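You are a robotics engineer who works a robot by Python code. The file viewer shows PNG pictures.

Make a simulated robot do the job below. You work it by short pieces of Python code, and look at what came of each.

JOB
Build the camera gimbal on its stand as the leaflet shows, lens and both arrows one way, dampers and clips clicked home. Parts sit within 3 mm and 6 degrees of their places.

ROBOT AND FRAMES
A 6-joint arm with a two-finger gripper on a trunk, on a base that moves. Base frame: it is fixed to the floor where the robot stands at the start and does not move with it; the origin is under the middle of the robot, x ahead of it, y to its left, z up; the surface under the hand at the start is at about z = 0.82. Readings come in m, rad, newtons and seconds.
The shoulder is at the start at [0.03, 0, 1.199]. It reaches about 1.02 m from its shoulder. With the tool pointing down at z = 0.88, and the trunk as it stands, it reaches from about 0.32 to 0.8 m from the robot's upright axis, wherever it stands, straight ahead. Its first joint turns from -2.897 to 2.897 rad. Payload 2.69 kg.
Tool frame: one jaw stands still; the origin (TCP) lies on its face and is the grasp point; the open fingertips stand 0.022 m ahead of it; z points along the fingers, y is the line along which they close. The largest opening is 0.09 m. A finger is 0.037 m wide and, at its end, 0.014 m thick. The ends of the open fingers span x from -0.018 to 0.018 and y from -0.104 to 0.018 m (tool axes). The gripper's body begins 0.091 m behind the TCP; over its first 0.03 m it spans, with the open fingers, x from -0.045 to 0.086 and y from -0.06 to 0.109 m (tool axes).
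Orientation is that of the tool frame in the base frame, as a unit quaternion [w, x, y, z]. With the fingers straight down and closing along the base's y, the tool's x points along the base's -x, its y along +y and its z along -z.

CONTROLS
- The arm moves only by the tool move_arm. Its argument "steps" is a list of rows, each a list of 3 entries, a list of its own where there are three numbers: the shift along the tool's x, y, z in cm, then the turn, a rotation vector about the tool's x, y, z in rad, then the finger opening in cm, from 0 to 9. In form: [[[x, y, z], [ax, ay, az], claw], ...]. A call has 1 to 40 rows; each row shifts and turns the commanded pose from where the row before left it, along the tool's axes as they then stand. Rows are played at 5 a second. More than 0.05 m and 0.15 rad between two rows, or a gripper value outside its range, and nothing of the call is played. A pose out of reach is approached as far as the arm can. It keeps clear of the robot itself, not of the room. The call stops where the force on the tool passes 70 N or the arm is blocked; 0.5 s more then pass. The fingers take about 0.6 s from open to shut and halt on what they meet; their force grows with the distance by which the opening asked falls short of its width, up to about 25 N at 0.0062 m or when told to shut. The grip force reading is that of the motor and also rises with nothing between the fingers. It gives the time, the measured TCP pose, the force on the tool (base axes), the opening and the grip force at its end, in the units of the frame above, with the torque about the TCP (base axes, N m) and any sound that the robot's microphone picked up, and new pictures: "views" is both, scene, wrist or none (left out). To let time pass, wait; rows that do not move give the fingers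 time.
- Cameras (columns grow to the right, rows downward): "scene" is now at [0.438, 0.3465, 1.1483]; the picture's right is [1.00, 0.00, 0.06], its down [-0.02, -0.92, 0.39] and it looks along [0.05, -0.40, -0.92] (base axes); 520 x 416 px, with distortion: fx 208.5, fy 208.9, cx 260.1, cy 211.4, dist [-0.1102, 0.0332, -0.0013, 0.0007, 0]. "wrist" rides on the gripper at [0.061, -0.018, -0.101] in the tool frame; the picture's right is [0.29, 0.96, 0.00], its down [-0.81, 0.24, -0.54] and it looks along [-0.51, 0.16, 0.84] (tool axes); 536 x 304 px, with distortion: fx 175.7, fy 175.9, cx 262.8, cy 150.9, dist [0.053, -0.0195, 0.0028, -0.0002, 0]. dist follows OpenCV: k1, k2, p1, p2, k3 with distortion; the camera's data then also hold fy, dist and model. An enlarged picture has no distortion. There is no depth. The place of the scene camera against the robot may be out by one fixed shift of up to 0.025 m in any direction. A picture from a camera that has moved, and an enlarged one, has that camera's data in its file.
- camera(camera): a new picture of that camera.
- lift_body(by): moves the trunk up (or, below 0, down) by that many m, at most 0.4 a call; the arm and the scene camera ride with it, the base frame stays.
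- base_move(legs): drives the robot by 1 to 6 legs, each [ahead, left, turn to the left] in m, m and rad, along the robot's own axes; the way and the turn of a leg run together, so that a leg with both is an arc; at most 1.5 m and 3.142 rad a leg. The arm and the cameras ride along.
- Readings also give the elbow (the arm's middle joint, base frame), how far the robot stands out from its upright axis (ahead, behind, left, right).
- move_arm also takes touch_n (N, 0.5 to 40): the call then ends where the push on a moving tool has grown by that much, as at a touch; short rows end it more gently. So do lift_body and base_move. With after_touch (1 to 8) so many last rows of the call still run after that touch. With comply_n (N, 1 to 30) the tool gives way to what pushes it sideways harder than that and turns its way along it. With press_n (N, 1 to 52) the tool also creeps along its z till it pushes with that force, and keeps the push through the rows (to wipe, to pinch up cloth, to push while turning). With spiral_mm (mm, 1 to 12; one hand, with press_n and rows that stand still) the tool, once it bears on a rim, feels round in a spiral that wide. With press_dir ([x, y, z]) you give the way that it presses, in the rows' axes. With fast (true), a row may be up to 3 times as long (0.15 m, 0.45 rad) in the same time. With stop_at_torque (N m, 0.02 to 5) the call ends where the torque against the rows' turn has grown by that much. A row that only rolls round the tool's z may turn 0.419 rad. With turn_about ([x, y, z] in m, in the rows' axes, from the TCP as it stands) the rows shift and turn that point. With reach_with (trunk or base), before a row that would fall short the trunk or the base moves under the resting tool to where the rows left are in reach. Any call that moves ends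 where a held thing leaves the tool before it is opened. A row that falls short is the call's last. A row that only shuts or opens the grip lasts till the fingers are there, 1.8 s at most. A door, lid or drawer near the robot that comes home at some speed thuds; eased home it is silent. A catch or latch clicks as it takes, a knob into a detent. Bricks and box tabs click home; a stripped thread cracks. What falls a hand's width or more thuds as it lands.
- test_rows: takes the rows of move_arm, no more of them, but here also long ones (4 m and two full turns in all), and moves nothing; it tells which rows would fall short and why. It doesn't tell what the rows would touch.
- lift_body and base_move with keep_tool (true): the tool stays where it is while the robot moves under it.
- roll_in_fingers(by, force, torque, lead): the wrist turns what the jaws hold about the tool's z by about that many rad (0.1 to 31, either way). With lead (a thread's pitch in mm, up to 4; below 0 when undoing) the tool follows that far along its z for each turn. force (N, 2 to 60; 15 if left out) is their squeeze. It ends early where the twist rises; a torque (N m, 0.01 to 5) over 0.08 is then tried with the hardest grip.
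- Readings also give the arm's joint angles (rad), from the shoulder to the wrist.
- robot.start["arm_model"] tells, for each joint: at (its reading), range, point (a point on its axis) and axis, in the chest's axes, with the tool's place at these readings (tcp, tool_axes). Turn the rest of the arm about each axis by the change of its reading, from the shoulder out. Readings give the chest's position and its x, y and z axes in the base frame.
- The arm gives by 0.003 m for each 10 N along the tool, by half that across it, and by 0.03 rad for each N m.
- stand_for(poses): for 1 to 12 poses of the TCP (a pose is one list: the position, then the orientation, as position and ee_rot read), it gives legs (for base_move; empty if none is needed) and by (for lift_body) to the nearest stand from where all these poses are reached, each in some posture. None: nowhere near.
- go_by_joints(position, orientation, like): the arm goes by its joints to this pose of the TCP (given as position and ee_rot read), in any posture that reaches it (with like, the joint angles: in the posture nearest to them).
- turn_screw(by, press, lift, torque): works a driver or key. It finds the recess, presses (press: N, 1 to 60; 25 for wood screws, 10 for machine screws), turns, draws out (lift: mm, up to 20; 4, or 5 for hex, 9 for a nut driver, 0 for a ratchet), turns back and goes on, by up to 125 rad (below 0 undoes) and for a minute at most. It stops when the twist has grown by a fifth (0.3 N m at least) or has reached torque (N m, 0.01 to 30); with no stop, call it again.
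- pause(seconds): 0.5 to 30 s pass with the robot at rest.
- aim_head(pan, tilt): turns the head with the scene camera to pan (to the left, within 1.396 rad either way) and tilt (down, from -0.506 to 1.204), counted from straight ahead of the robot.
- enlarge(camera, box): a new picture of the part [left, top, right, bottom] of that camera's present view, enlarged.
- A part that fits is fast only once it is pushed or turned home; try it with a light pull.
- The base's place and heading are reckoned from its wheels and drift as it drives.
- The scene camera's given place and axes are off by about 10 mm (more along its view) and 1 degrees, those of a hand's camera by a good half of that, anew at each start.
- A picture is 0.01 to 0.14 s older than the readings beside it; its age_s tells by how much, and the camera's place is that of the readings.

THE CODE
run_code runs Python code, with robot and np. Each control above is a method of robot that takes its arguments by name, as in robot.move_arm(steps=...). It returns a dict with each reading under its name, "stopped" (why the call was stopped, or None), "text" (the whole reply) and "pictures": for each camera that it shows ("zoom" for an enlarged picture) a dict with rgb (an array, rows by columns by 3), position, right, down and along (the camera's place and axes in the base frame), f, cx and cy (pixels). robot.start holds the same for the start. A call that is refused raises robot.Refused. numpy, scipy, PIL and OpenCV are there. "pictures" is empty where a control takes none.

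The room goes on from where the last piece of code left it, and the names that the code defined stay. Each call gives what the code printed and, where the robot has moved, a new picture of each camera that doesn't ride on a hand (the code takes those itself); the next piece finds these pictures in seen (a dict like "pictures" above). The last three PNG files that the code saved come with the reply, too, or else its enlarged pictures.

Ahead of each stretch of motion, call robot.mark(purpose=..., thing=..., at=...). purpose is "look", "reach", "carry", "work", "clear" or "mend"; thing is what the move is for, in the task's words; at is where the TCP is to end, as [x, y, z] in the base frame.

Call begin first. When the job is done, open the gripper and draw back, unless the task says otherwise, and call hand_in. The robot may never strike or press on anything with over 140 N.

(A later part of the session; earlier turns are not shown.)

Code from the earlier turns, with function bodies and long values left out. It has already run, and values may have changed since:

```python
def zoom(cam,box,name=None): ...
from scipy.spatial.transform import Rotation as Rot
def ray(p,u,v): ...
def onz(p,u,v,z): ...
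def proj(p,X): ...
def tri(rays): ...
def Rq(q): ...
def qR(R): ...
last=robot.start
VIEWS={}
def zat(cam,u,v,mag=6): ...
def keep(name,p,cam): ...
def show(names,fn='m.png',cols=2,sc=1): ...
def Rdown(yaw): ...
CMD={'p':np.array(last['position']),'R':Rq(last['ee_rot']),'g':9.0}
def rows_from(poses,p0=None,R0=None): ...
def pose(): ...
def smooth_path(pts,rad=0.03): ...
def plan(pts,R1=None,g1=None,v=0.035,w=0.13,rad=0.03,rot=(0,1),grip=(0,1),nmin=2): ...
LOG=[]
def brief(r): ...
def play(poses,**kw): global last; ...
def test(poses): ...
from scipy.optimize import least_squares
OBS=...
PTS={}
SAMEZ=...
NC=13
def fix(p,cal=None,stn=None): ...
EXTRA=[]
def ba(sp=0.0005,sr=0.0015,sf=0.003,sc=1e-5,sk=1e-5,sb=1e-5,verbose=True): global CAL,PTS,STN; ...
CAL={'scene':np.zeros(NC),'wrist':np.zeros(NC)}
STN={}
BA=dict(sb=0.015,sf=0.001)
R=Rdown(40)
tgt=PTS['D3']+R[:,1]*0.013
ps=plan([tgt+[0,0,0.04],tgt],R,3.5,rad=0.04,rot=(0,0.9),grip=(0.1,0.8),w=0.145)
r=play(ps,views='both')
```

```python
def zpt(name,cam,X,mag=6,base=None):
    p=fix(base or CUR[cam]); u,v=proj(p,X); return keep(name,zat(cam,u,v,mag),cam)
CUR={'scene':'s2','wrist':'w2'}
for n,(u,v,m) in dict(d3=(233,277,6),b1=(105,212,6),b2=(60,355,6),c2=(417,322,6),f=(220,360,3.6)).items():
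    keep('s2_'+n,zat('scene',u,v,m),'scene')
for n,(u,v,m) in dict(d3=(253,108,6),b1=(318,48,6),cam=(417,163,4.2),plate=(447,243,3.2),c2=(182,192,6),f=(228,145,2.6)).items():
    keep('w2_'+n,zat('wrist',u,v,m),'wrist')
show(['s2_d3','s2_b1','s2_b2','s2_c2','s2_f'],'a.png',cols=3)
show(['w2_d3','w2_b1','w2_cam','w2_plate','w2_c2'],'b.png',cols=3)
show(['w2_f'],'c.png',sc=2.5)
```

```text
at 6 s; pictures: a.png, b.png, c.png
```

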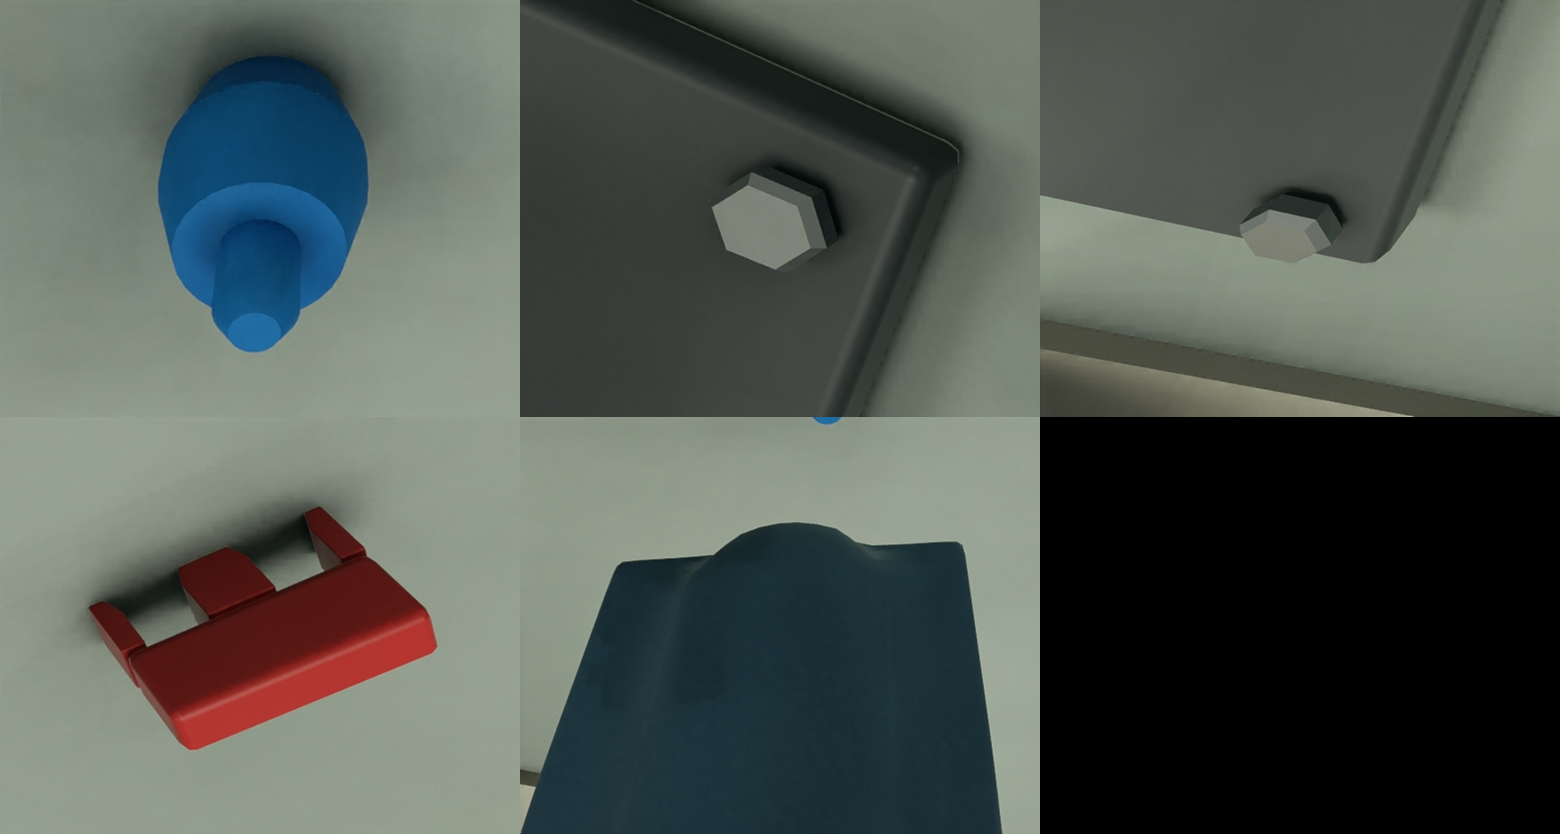

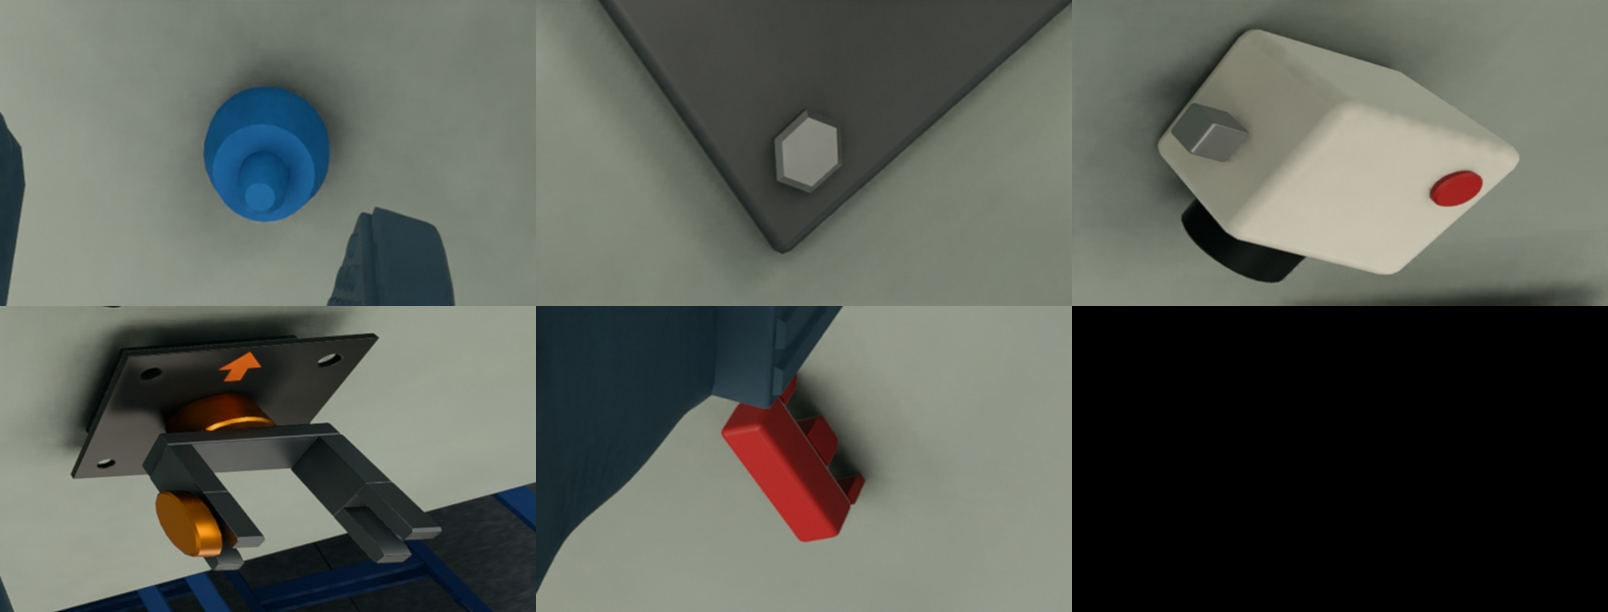

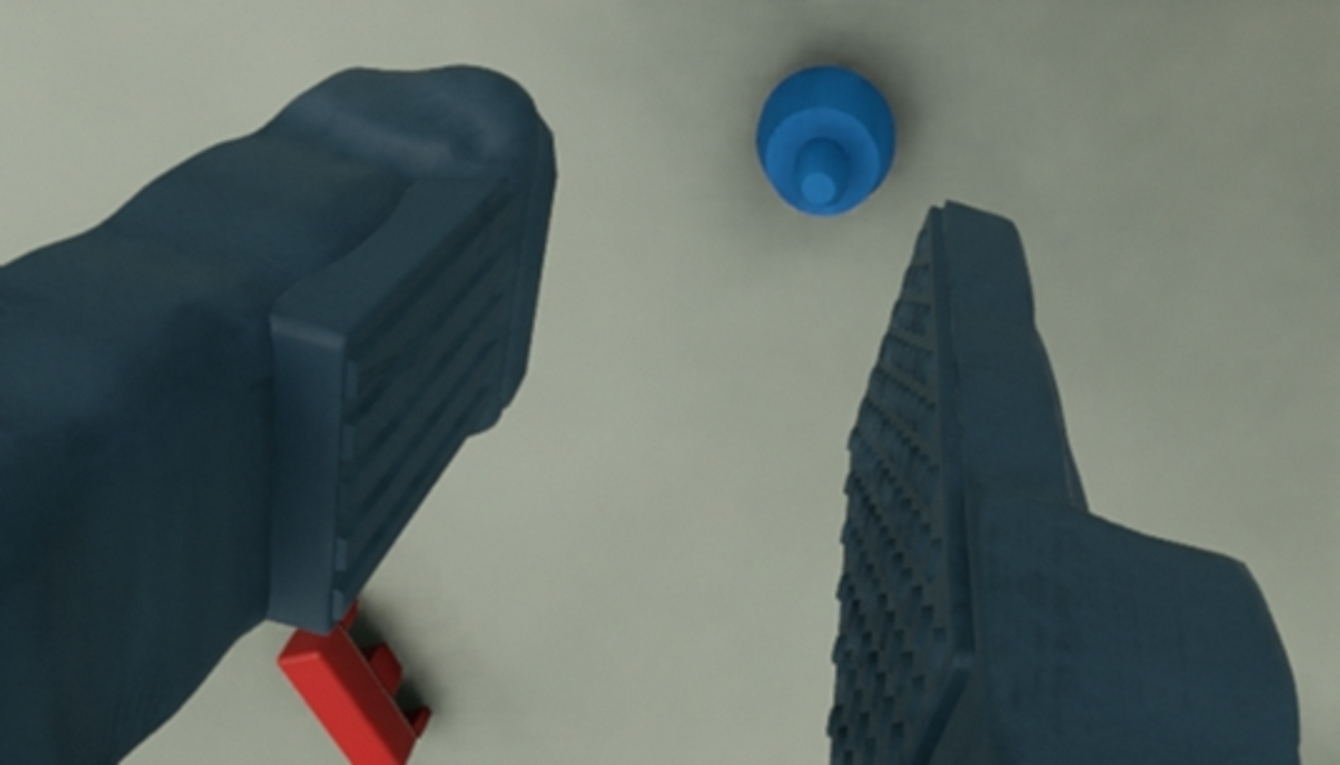

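```python
OBS.update({'s2_d3':dict(D3=(254.5,332.5)),'s2_b1':dict(B1=(242,228)),'s2_b2':dict(B2=(240,242)),
'w2_d3':dict(D3=(259.5,197)),'w2_b1':dict(B1=(274,152)),'w2_cam':dict(btn=(386,189.5)),
'w2_plate':dict(Ga=(378.5,31.5),Gb=(123,47),Gd=(74,171.5),GA=(251,45.5),Ha=(329.5,54),Hb=(151,67.5),Hd=(106,157))})
ba(**BA)
# tool pose from the wrist camera's given axes (more digits)
Wc=VIEWS['w0']; 
def camR(p): return np.stack([p['right'],p['down'],p['along']],1)
for n in ('w0','w1','w2'):
    p=VIEWS[n]; print(p['R'].T@(p['position']-p['tcp']), Rot.from_matrix(p['R'].T@camR(p)).as_rotvec())
def tool_ray(v,u,vv):
    p=VIEWS[v]; o,d=ray(fix(p,stn={}),u,vv); return p['R'].T@(o-p['tcp']),p['R'].T@d
def tool_on(v,u,vv,ax,val):
    o,d=tool_ray(v,u,vv); return o+d*(val-o[ax])/d[ax]
for n,(u,v) in dict(padback=(343,338),padfront=(505,180),padb2=(272,318),padf2=(415,180),tip=(535,110),ftip=(945,203),fback=(972,655),ftipout=(1015,222)).items():
    print(n,[(tool_on('w2_f',u/2.5,v/2.5,0,x)*1000).round(1) for x in (0.015,0.018)])
for n,(u,v) in dict(padbackfar=(332,632),padfrontfar=(468,436),tipfar=(527,370),ftipfar=(850,440)).items():
    print(n,[(tool_on('w2_f',u/2.5,v/2.5,0,-x)*1000).round(1) for x in (0.015,0.018)])
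for n,(u,v) in dict(padback=(1187-857,255),padfront=(1230-857,125)).items():
    print(n,[(tool_on('w1_f2',u/1.6,v/1.6,0,x)*1000).round(1) for x in (0.015,0.018)])
print(tri([tool_ray('s1_f',150/1.6,221/1.6),tool_ray('s2_f',99,146)]),tri([tool_ray('s1_f',690/1.6,191/1.6),tool_ray('s2_f',442,125)]))
```

```text
cost 60.9 rms 0.9 [('w2_plate', 'Gb', [4.8, 2.4])]
scene [1.2, 2.1, 2.6, 2.3, 15.0, -6.4, -0.7, 0.0, 0.0, 0.0, -7.6, 6.3, -5.2] +- [0.9, 3.4, 7.7, 1.5, 1.6, 2.4, 0.9, 0.0, 0.0, 0.0, 0.3, 0.2, 8.9]
wrist [1.6, 1.2, 0.2, -8.0, -7.2, -7.9, 0.2, 0.0, -0.0, -0.0, 0.0, -0.0, 0.0] +- [0.8, 2.7, 4.1, 1.5, 1.8, 2.2, 0.9, 0.0, 0.0, 0.0, 0.0, 0.0, 0.0]
0.0 [ 0.02  0.13 -0.51 -0.36  0.63 -0.67]
3.5 [-0.02 -0.09  0.5   0.04 -0.54  0.04]
6.2 [-0.   -0.04  0.01  0.2  -0.42  0.74]
B1 [523.9  33.5 838.2] [0.8 0.8 4.9]
B2 [545.4 -95.2 838.2] [1.  1.  4.9]
B3 [ 367.1 -124.9  838.2] [1.1 1.1 4.9]
B4 [346.    4.1 838.2] [0.9 0.9 4.9]
D1 [246.4 308.7 856.3] [1.  1.  4.9]
D2 [592.9 239.4 856.3] [0.8 0.8 4.9]
D3 [597.8  45.1 856.2] [0.8 0.8 4.9]
D4 [294.4  11.8 856.3] [1.  0.9 4.9]
GA [461.5 296.3 845.3] [0.8 0.8 4.9]
Ga [413.9 316.6 844.4] [0.8 0.8 4.9]
Gb [506.8 271.4 844.3] [0.8 0.8 4.9]
Gc [458.6 409.5 844.4] [0.9 0.9 4.9]
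Gd [551.6 364.5 844.4] [0.9 0.9 4.9]
Ha [431.7 323.1 844.4] [0.8 0.8 4.9]
Hb [500.3 290.1 844.4] [0.8 0.8 4.9]
Hc [464.8 391.3 844.4] [0.9 0.9 4.9]
Hd [533.5 358.2 844.4] [0.8 0.8 4.9]
P1 [477.   -1.7 877.5] [0.8 0.8 4.9]
P2 [489.4 -76.9 877.5] [1.  1.  4.9]
P3 [414.  -89.5 877.5] [1.  1.  4.9]
P4 [401.6 -14.2 877.5] [0.9 0.9 4.9]
SA [350.5 -61.2 835.3] [1.  1.  4.9]
SAl [364.4 -46.  835.3] [0.9 0.9 4.9]
SAr [368.5 -71.5 835.3] [1.  1.  4.9]
W1 [489.7  15.8 870.9] [0.8 0.8 4.9]
W2 [507.2 -89.6 871. ] [1.  1.  4.9]
W3 [ 401.7 -107.2  870.9] [1.  1.  4.9]
W4 [384.2  -1.5 871. ] [0.9 0.9 4.9]
btn [471.4 191.7 868.5] [0.7 0.7 4.8]
[ 0.0601 -0.0183 -0.1008] [-0.4844 -0.3618  1.2403]
[ 0.0604 -0.0191 -0.1009] [-0.487  -0.3615  1.2413]
[ 0.0603 -0.0193 -0.1009] [-0.4841 -0.3592  1.2432]
padback [array([ 15. , -41.3, -35.9]), array([ 18. , -39.7, -40.2])]
padfront [array([ 15. , -39.3,  -6.7]), array([ 18. , -37.9, -13. ])]
padb2 [array([ 15. , -45.8, -35.6]), array([ 18. , -43.9, -40. ])]
padf2 [array([ 15. , -45.3, -11.2]), array([ 18. , -43.4, -17.3])]
tip [array([ 15. , -41.3,  10.5]), array([ 18. , -39.7,   3. ])]
ftip [array([15. ,  1. , 17.5]), array([18. , -0.2,  9.5])]
fback [array([ 15. ,   0.5, -51.6]), array([ 18. ,  -0.7, -54.9])]
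ftipout [array([15. ,  9.1, 17.9]), array([18. ,  7.3,  9.9])]
padbackfar [array([-15. , -42.1, -32.6]), array([-18. , -43.1, -29.8])]
padfrontfar [array([-15. , -40.4,  -3.5]), array([-18. , -41.4,   0.5])]
tipfar [array([-15. , -38.4,  10.8]), array([-18. , -39.2,  15.3])]
ftipfar [array([-15. ,  -1. ,  13.4]), array([-18. ,  -0.4,  18. ])]
padback [array([ 15. , -74. , -41.9]), array([ 18. , -70.2, -45.9])]
padfront [array([ 15. , -89.8, -16.4]), array([ 18. , -84.9, -22.1])]
(array([0.0148, 0.0121, 0.0104]), [np.float64(0.00013791573160971306), np.float64(0.00013791573160972108)]) (array([-0.0151,  0.0109,  0.0114]), [np.float64(0.0001121963265563325), np.float64(0.00011219632655633688)])
at 6 s; pictures: none, as the robot has not moved
```

```python
keep('w2_t',zat('wrist',190,125,4.5),'wrist');keep('w2_ft',zat('wrist',268,140,5),'wrist')
def bright(n,g=0.55): return (255*(VIEWS[n]['rgb']/255.)**g).astype(np.uint8)
def stretch(n,lo=15,hi=110): return np.clip((VIEWS[n]['rgb'].astype(float)-lo)/(hi-lo)*255,0,255).astype(np.uint8)
show([stretch('w2_t'),stretch('w2_ft')],'a.png',sc=2,cols=1)
show([stretch('w1_f2')],'b.png',sc=2.5)
show(['s2_d3'],'c.png',sc=2.5)
```

```text
at 6 s; pictures: a.png, b.png, c.png
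```

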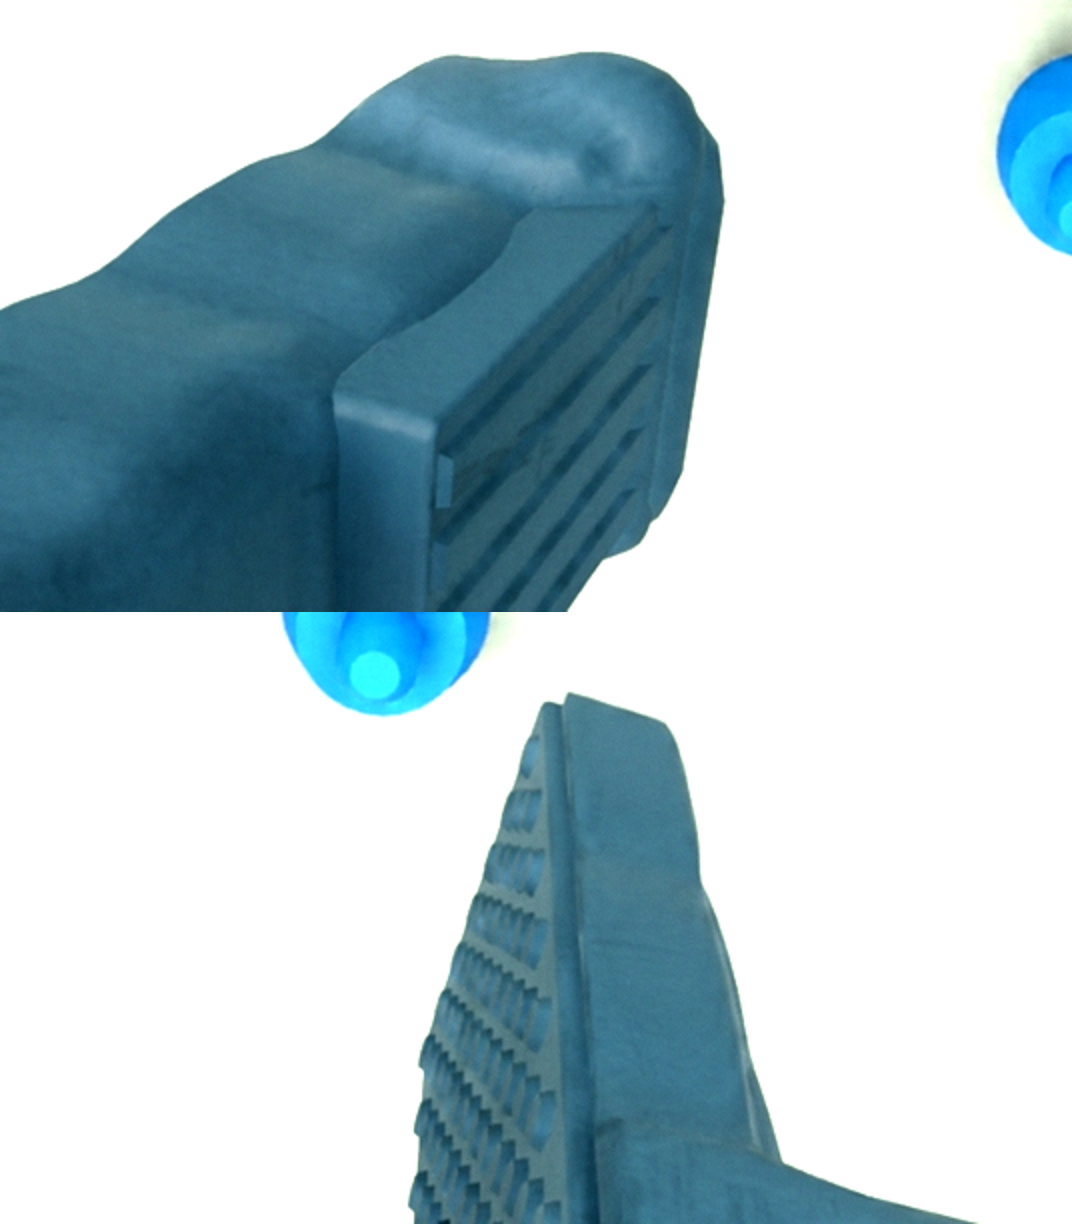

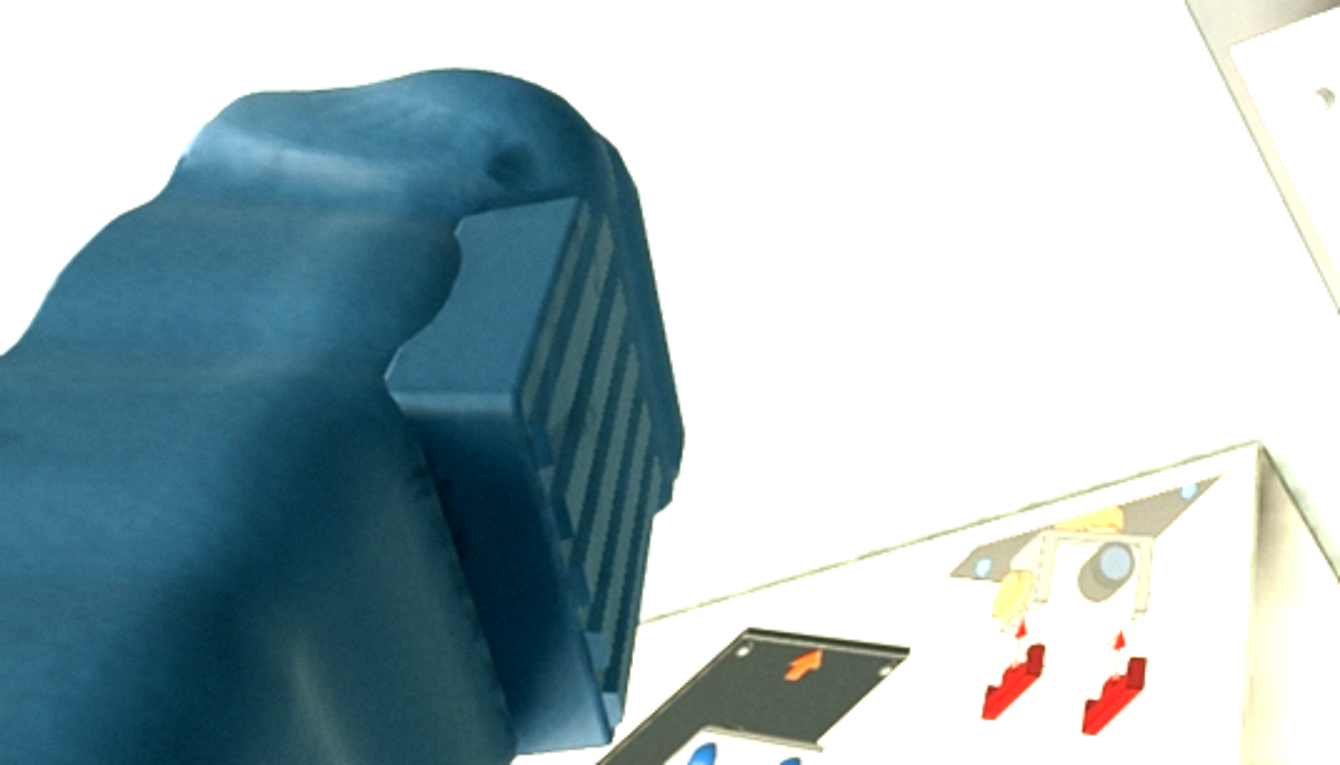

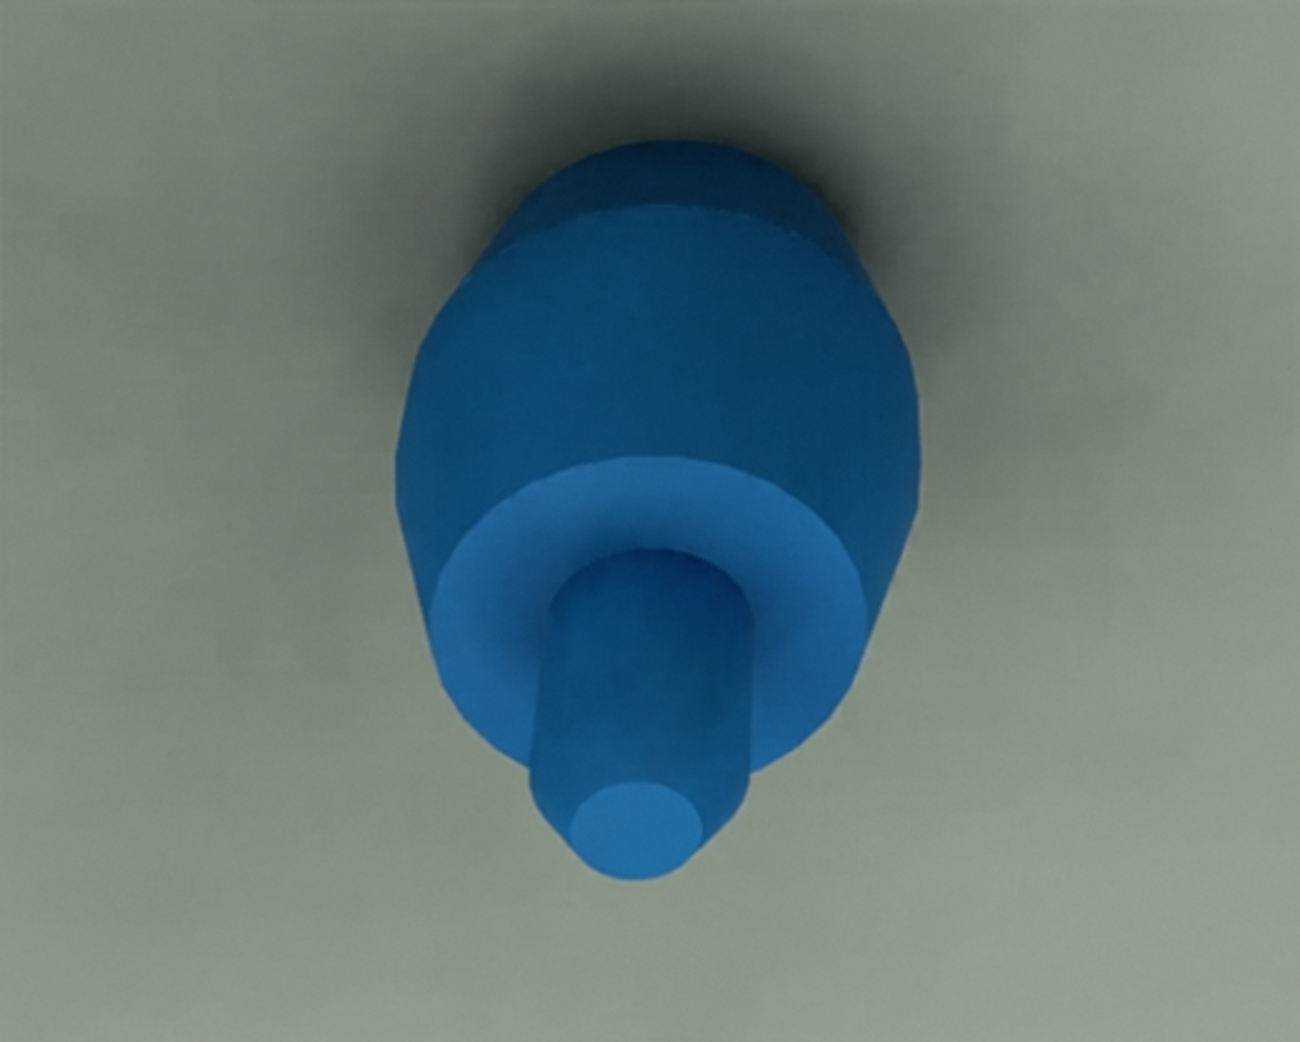

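```python
def rz(view,u,v,axis_xy):
    o,d=ray(fix(view),u,v); t=((axis_xy-o[:2])@d[:2])/(d[:2]@d[:2]); X=o+t*d
    return round(np.linalg.norm(X[:2]-axis_xy)*1000,1),round(X[2]*1000,1)
ax=PTS['D3'][:2]
for uv in [(571,830),(703,830),(530,775),(750,780),(547,610),(755,620),(431,620),(868,620),(397,500),(918,510),(395,462),(921,440),(417,352),(908,348),(466,282),(872,282),(520,205),(835,205)]:
    print(uv,rz('s2_d3',uv[0]/2.5,uv[1]/2.5,ax))
def circ(view,uvs,ax):
    def f(x): return [np.linalg.norm(onz(fix(view),u/2.5,v/2.5,x[1])[:2]-ax)-x[0] for u,v in uvs]
    s=least_squares(f,[0.007,0.84],x_scale=0.001); return (s.x*1000).round(1),(s.fun*1000).round(2)
print('shoulder',circ('s2_d3',[(431,620),(868,620),(660,456),(520,497),(800,505),(465,722),(830,722)],ax))
print('ring',circ('s2_d3',[(466,282),(872,282),(670,204),(560,224),(790,231)],ax))
print('base',circ('s2_d3',[(520,205),(835,205),(675,139),(580,160),(770,160)],ax))
# hinge fit
pa=[('w2_t',434/2,420/2,'w1_f2',517/2.5,397/2.5),('w2_t',650/2,204/2,'w1_f2',579/2.5,197/2.5),('w2_t',334/2,395/2,'w1_f2',386/2.5,378/2.5),('w2_f',332/2.5,632/2.5,'w1_f2',611/2.5,743/2.5),('w2_t',718/2,148/2,'w1_f2',618/2.5,153/2.5),('w2_t',723/2,200/2,'w1_f2',638/2.5,193/2.5),('w2_t',683/2,472/2,'w1_f2',684/2.5,437/2.5),('w2_t',660/2,512/2,'w1_f2',678/2.5,472/2.5),('w2_t',603/2,559/2,'w1_f2',654/2.5,516/2.5),('w2_t',452/2,458/2,'w1_f2',545/2.5,428/2.5)]
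def hres(x,det=False):
    H=np.array([0,x[0],x[1]]); Q=Rot.from_rotvec([x[2],0,0]).as_matrix(); r=[];Xs=[]
    for a in pa:
        r1=tool_ray(*a[:3]); o,d=tool_ray(*a[3:]); r2=(H+Q@(o-H),Q@d); X,e=tri([r1,r2]); Xs.append(X)
        n=np.cross(r1[1],r2[1]); r.append((r2[0]-r1[0])@n/np.linalg.norm(n))
    r+= [Xs[0][0]+Xs[3][0], Xs[5][0]+Xs[6][0], Xs[4][0]+Xs[7][0]]
    return Xs if det else np.array(r)*1000
s=least_squares(hres,[-0.045,-0.09,-0.6],x_scale=[.001,.001,.01]);print(s.x,s.fun)
for X in hres(s.x,True): print((X*1000).round(1))
```

```text
(571, 830) (np.float64(2.2), np.float64(856.3))
(703, 830) (np.float64(2.3), np.float64(856.2))
(530, 775) (np.float64(3.8), np.float64(854.0))
(750, 780) (np.float64(3.8), np.float64(854.0))
(547, 610) (np.float64(3.8), np.float64(846.0))
(755, 620) (np.float64(3.9), np.float64(846.2))
(431, 620) (np.float64(8.0), np.float64(847.3))
(868, 620) (np.float64(8.1), np.float64(846.8))
(397, 500) (np.float64(10.0), np.float64(841.5))
(918, 510) (np.float64(10.2), np.float64(841.2))
(395, 462) (np.float64(10.3), np.float64(839.5))
(921, 440) (np.float64(10.4), np.float64(837.2))
(417, 352) (np.float64(10.3), np.float64(832.7))
(908, 348) (np.float64(10.1), np.float64(831.2))
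(466, 282) (np.float64(8.8), np.float64(827.5))
(872, 282) (np.float64(8.7), np.float64(826.3))
(520, 205) (np.float64(7.0), np.float64(821.3))
(835, 205) (np.float64(7.1), np.float64(820.3))
shoulder (array([  8. , 846.9]), array([-0.05,  0.06,  0.14, -0.16, -0.01, -0.05,  0.08]))
ring (array([ 10.6, 834.9]), array([-0.16,  0.2 ,  0.04, -0.08, -0.  ]))
base (array([  8.3, 826.9]), array([-0.2 ,  0.25,  0.  , -0.1 ,  0.05]))
[-0.0486 -0.0897 -0.6191] [ 0.0895  0.0679 -0.9903 -0.3763  0.9978  0.5287  0.1833 -0.0029  0.0137
  0.1383  0.0738 -0.9534  0.9155]
[ 14.1 -41.8 -34.3]
[ 14.6 -39.9  -5.3]
[ 15.4 -46.1 -35.4]
[-14.1 -41.9 -33.3]
[ 14.9 -38.1   4.5]
[ 11.4 -37.3   4.7]
[-12.4 -37.5   6.2]
[-14.  -38.1   2.6]
[-11.9 -39.5  -7.6]
[ 11.7 -41.1 -33.5]
at 6 s; pictures: none, as the robot has not moved
```

```python
for k in '012':
    w,s_=VIEWS['w'+k],VIEWS['s'+k]
    print(camR(w).T@(s_['position']-w['position']),Rot.from_matrix(camR(w).T@camR(s_)).as_rotvec(), camR(w).T@(w['tcp']-w['position']))
for n in ('w2','w2_d3','w2_t','w2_ft'): print(VIEWS[n]['position'],VIEWS[n]['along'])
for n in ('w1','w1_d3','w1_f2'): print(VIEWS[n]['position'],VIEWS[n]['along'])
print(LOG[-1])
```

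```text
[0.0568 0.039  0.1033] [ 0.0556 -0.8322  1.6684] [ 0.0003 -0.0009  0.1187]
[0.0578 0.0389 0.1034] [ 0.0565 -0.8329  1.6672] [ 0.0008 -0.0008  0.1191]
[0.0574 0.0396 0.1036] [ 0.0547 -0.8312  1.6662] [ 0.001  -0.0003  0.1191]
[ 0.556  -0.0002  1.0052] [ 0.2991  0.4497 -0.8415]
[ 0.556  -0.0002  1.0052] [ 0.2991  0.4497 -0.8415]
[ 0.556  -0.0002  1.0052] [ 0.2991  0.4497 -0.8415]
[ 0.556  -0.0002  1.0052] [ 0.2991  0.4497 -0.8415]
[0.3762 0.0065 1.1535] [ 0.53   -0.0751 -0.8447]
[0.3762 0.0065 1.1535] [ 0.53   -0.0751 -0.8447]
[0.3762 0.0065 1.1535] [ 0.53   -0.0751 -0.8447]
time: 6.2
position: [0.5906, 0.0537, 0.9048]
ee_rot: [0.003, -0.339, 0.941, 0.002]
force: [0.1, 0.0, -0.2]
torque: [-0.01, 0.0, -0.02]
gripper_width: 0.0346
grip_force: 0.1
joint angles: [-0.093, 0.833, 0.0, 1.751, 0.01, 0.552, -0.607]
elbow: [0.3541, 0.0321, 1.4437]
joints allow a turn about the tool's z of: [3.491, -2.269]
trunk travel left (down, up): [-0.267, 0.273]
robot x, y, heading: [-0.0008, 0.0057, 0.0]
stands out: [0.647, 0.27, 0.27, 0.27]
chest position: [0.0051, 0.0013, 1.1984]
chest axes: [[1.0, 0.0, -0.0037], [0.0, 1.0, -0.0003], [0.0037, 0.0003, 1.0]]
head pan, tilt: [-0.059, 0.405]
at 6 s; pictures: none, as the robot has not moved
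```

```python
for v in VIEWS.values():
    if not isinstance(v['t'],tuple): v['t']=(v['t'],v['cam'][0])
def keep(name,p,cam):
    p=dict(p); p['cam']=cam; p['tcp']=np.array(last['position']); p['R']=Rq(last['ee_rot']); p['head']=last['head pan, tilt']; p['t']=(last['time'],cam[0])
    VIEWS[name]=p; return p
del OBS['w2_plate']['Gb']
STN={}; BA=dict(sb=0.015,sf=0.0003,sp=0.00035,sr=0.0012); ba(verbose=False,**BA); print(PTS['D3'])
NST=[2]
def snap(r=None):
    NST[0]+=1; k=NST[0]
    for c in ('scene','wrist'):
        keep(c[0]+str(k),robot.camera(camera=c)['pictures'][c],c); CUR[c]=c[0]+str(k)
    print('station',k); return k
def sync():
    CMD['p'],CMD['R']=pose()
sync()
R=Rdown(40); tgt=PTS['D3']+R[:,1]*0.013; tgt[2]=0.848
ps=plan([tgt],R,3.2,v=0.02)
r=play(ps); snap()
keep('w3_g',zat('wrist',235,150,3.2),'wrist'); keep('s3_g',zat('scene',222,335,3.6),'scene')
show([bright('w3_g')],'a.png',sc=2.5);show(['s3_g'],'b.png',sc=1.5)
```

```text
cost 36.7 rms 0.63 []
scene [0.4, 1.5, 2.7, 1.0, 15.0, -5.0, 0.0, -0.0, -0.0, 0.0, -6.3, 6.5, -4.7] +- [0.8, 3.4, 7.7, 1.3, 1.4, 1.7, 0.3, 0.0, 0.0, 0.0, 0.8, 0.7, 9.0]
wrist [0.9, 1.6, 0.6, -8.9, -4.9, -5.8, -0.0, -0.0, -0.0, -0.0, 0.0, -0.0, 0.0] +- [0.6, 2.6, 4.1, 1.5, 1.4, 1.4, 0.3, 0.0, 0.0, 0.0, 0.0, 0.0, 0.0]
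(0.0, 's') [ 0.01  0.15 -0.25  0.58  0.44  0.14]
(0.0, 'w') [ 0.02 -0.19  0.05 -0.71 -0.29 -0.68]
(3.5, 's') [-0.04 -0.09  0.26 -0.85  0.11 -0.13]
(3.5, 'w') [ 0.02  0.12  0.14  0.96 -0.18  0.33]
(6.2, 's') [ 0.02 -0.05 -0.01  0.31 -0.02  0.03]
(6.2, 'w') [-0.04  0.07 -0.18 -0.18 -0.28  0.38]
[0.5981 0.0454 0.8568]
t 8.0 p [0.5904 0.055  0.8488] err mm [ 0.6285 -0.3143  0.8   ] rot err deg [-0.51  0.06  0.13] F [-0.1, 0.6, 0.3] T [-0.01, 0.0, 0.0] w 0.0322 gf 0.0 stopped None ["joints allow a turn about the tool's z of: [3.491, -2.443]"]
station 3
at 8 s; pictures: scene, a.png, b.png
```

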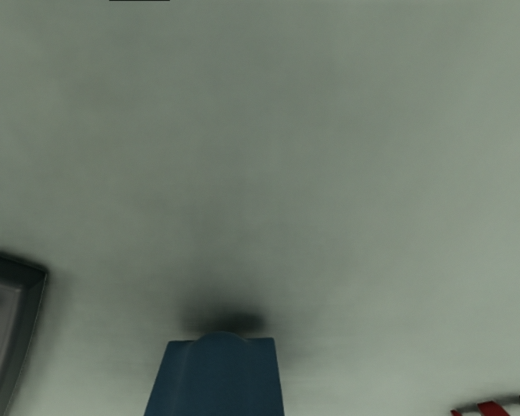

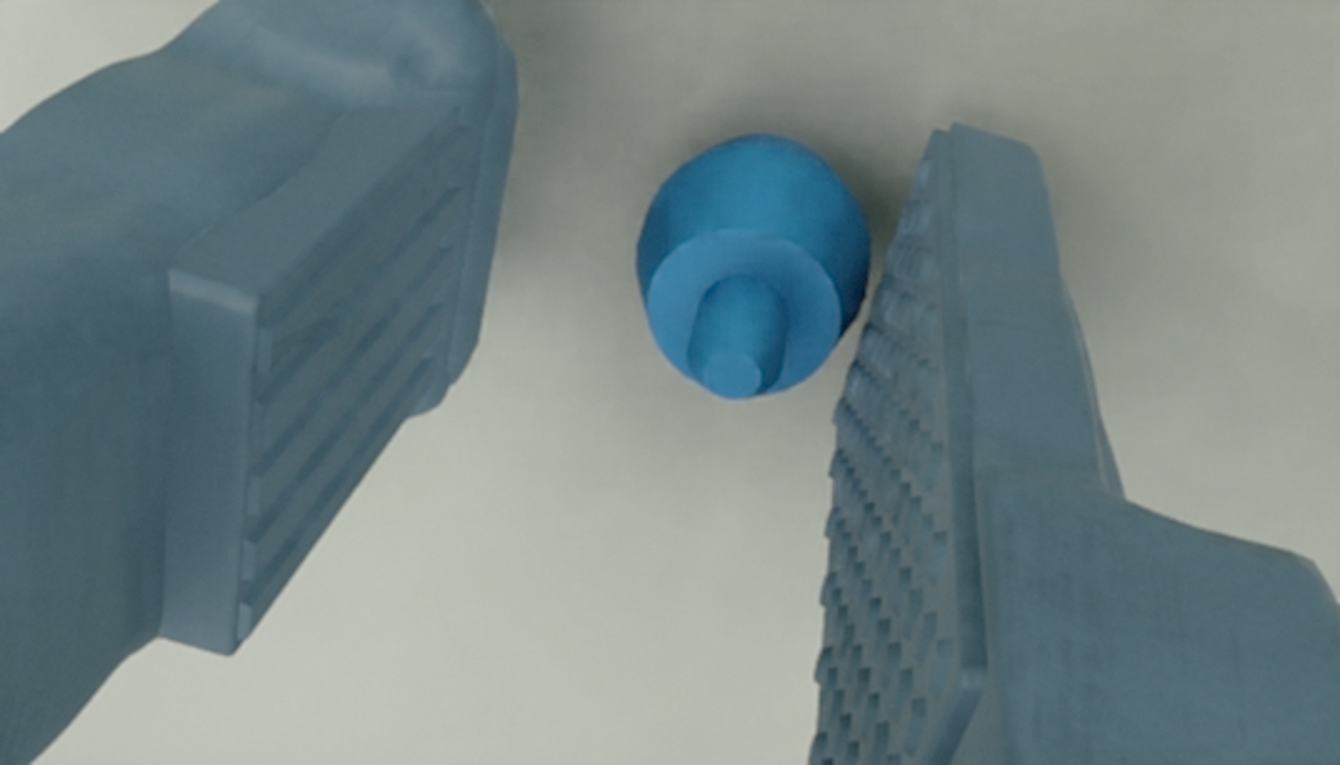

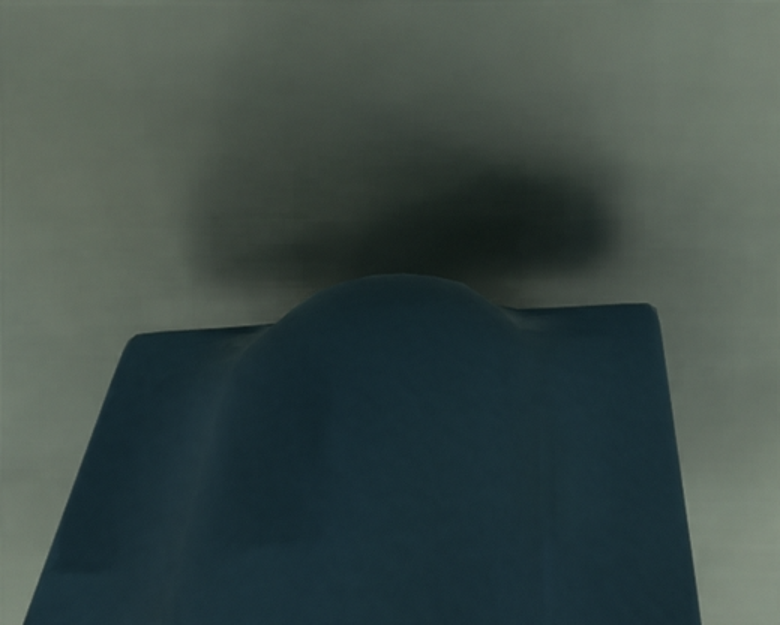

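```python
p,R=pose(); print('damper tip in tool',(R.T@(onz(fix('w3_g'),733/2.5,376/2.5,PTS['D3'][2])-p)*1000).round(1), (R.T@(PTS['D3']-p)*1000).round(1))
print('face',[(tool_on('w3_g',u/2.5,v/2.5,0,-0.014)*1000).round(1) for u,v in [(835,412),(831,472),(825,535),(820,600)]])
def line(d,n,g=None,R=None):
    g=CMD['g'] if g is None else g; R=CMD['R'] if R is None else R
    return [(CMD['p']+np.array(d)*(i+1)/n,R,g) for i in range(n)]
ps=line([0,0,-0.010],10)
ps=[(q-CMD['R'][:,1]*0.0012*min(1,(i+1)/4),Q,g) for i,(q,Q,g) in enumerate(ps)]
r=play(ps,touch_n=2.0); snap()
keep('w4_g',zat('wrist',235,150,3.2),'wrist')
show([bright('w4_g')],'a.png',sc=2.5)
```

```text
damper tip in tool [ -0.9 -12.5  -7.9] [  0.4 -12.4  -7.9]
face [array([-14. ,  -1.3,  10.7]), array([-14. ,  -1.3,   1.1]), array([-14. ,  -1.4,  -8. ]), array([-14. ,  -1.5, -16.2])]
t 10.3 p [0.5919 0.0541 0.8427] err mm [0. 0. 0.] rot err deg [-0.51  0.06  0.13] F [0.1, 1.2, 1.5] T [0.05, -0.02, 0.01] w 0.0322 gf 0.0 stopped stopped in row 9: the force on the tool changed by as much as was asked; the commanded pose now lies on the row's line, as far along as the tool got ["joints allow a turn about the tool's z of: [3.491, -2.443]", "stopped in row 9: the force on the tool changed by as much as was asked; the commanded pose now lies on the row's line, as far along as the tool got"]
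station 4
at 10 s; pictures: scene, a.png
```

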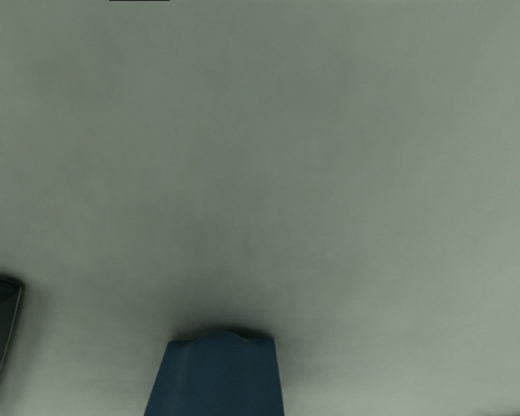

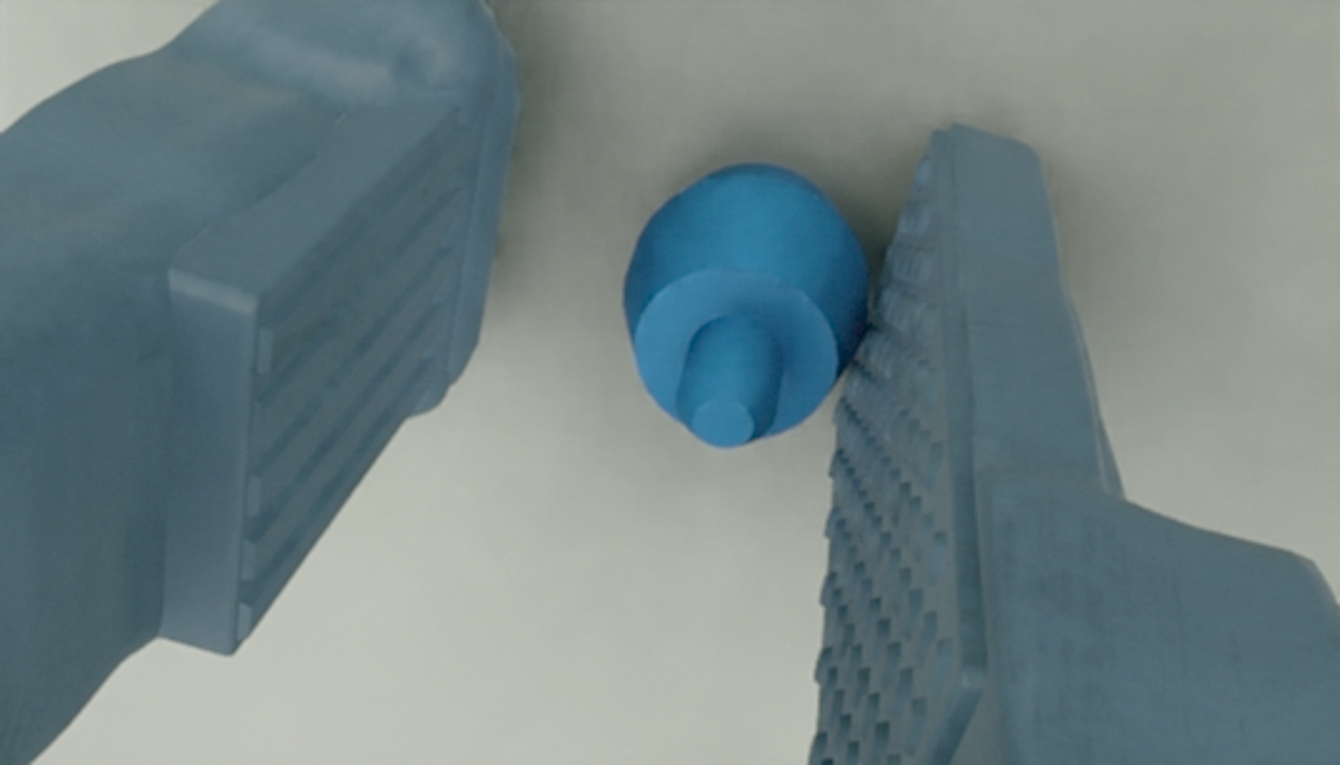

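```python
p,R=pose(); print('damper tip in tool',(R.T@(onz(fix('w4_g'),723/2.5,423/2.5,PTS['D3'][2])-p)*1000).round(1), (R.T@(PTS['D3']-p)*1000).round(1))
ZT=0.8429
q=CMD['p']+[0,0,0.0003]
r=play([(q,CMD['R'],g) for g in (2.7,2.3,1.95,1.6,1.2,1.2)]); snap()
keep('w5_g',zat('wrist',235,150,3.2),'wrist')
show([bright('w5_g')],'a.png',sc=2.5)
```

```text
damper tip in tool [  0.7 -11.6 -14. ] [  1.  -10.8 -14. ]
t 12.2 p [0.5921 0.0536 0.8431] err mm [ 0.2 -0.5  0.1] rot err deg [-0.25  0.03  0.13] F [-0.5, -0.1, 1.4] T [-0.02, 0.05, -0.01] w 0.0187 gf 25.4 stopped None ['mean force: [0.01, 0.33, 0.68]', "joints allow a turn about the tool's z of: [3.491, -2.443]"]
station 5
at 12 s; pictures: scene, a.png
```

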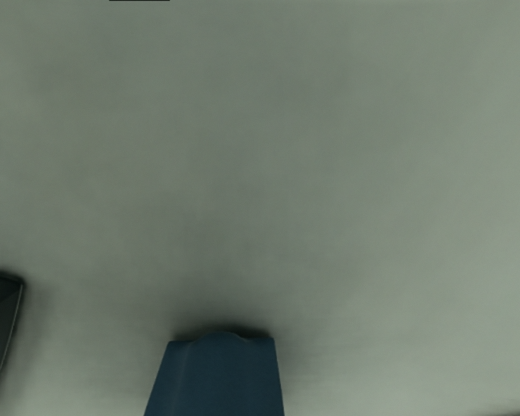

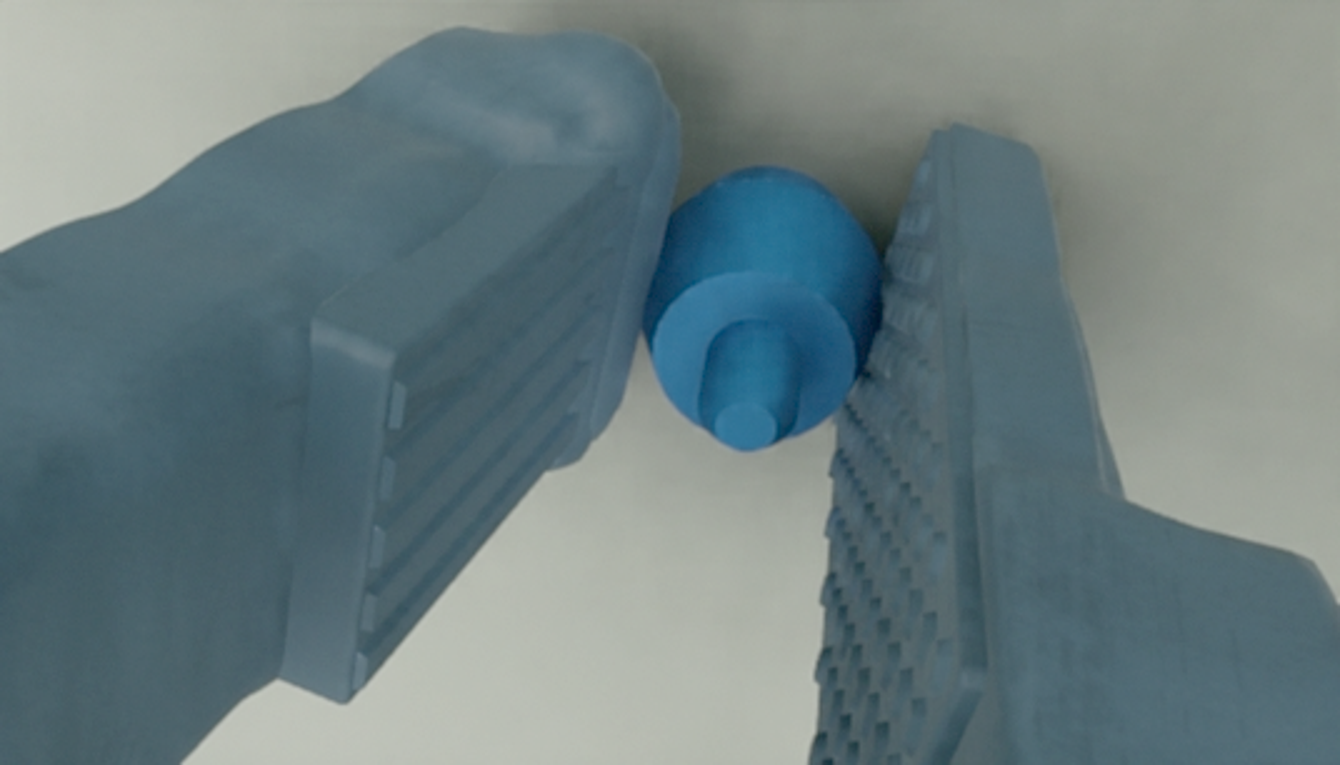

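```python
def mount(cam):
    vs=[v for n,v in VIEWS.items() if v['cam']==cam and '_' not in n]
    t=np.mean([v['R'].T@(v['position']-v['tcp']) for v in vs],0); Rm=Rot.from_matrix([v['R'].T@camR(v) for v in vs]).mean().as_matrix()
    return t,Rm
def toolcam(v):
    p=dict(VIEWS[v]); t,Rm=mount(p['cam']); c=CAL[p['cam']].copy(); c[10:13]=p['R'].T@c[10:13]
    p.update(position=t,right=Rm[:,0],down=Rm[:,1],along=Rm[:,2]); return fix(p,{p['cam']:c},{})
def tool_ray(v,u,vv): return ray(toolcam(v),u,vv)
for v,a,b in [('w4_g',(723,423),(736,355)),('w5_g',(746,426),(754,357))]:
    print((tool_on(v,a[0]/2.5,a[1]/2.5,2,-0.0139)*1000).round(1),(tool_on(v,b[0]/2.5,b[1]/2.5,2,-0.0044)*1000).round(1))
HD=np.array([0.0005,-0.0102,0])
R=Rdown(40); tgt=PTS['P2']-R@HD; tgt[2]=0.900
p=CMD['p']
ps=plan([[p[0],p[1],0.925],[tgt[0],tgt[1],0.925],tgt],R,v=0.025,rad=0.025); test(ps)
robot.mark(purpose='carry',thing='damper',at=[float(tgt[0]),float(tgt[1]),0.887])
r=play(ps); k=snap()
keep('w6_g',zat('wrist',235,150,3.2),'wrist'); zpt('s6_p','scene',PTS['P2'],4)
show([bright('w6_g')],'a.png',sc=2.5); show(['w6'],'b.png',sc=2); show(['s6_p'],'c.png',sc=1.5)
```

```text
[ -0.7 -12.2 -13.9] [ -0.5 -12.2  -4.4]
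[ -0.4 -10.5 -13.9] [ -0.3 -10.8  -4.4]
13 every row is in reach
t 14.6 p [ 0.4934 -0.0559  0.9243] err mm [0. 0. 0.] rot err deg [-0.08  0.22  0.13] F [0.2, 0.6, 0.2] T [0.0, -0.01, -0.01] w 0.0116 gf 0.1 stopped stopped in row 11: the held thing left the tool; the commanded pose is now the measured one ["joints allow a turn about the tool's z of: [3.84, -2.094]", 'heard: thud', 'stopped in row 11: the held thing left the tool; the commanded pose is now the measured one']
station 6
at 15 s; pictures: scene, a.png, b.png, c.png
```

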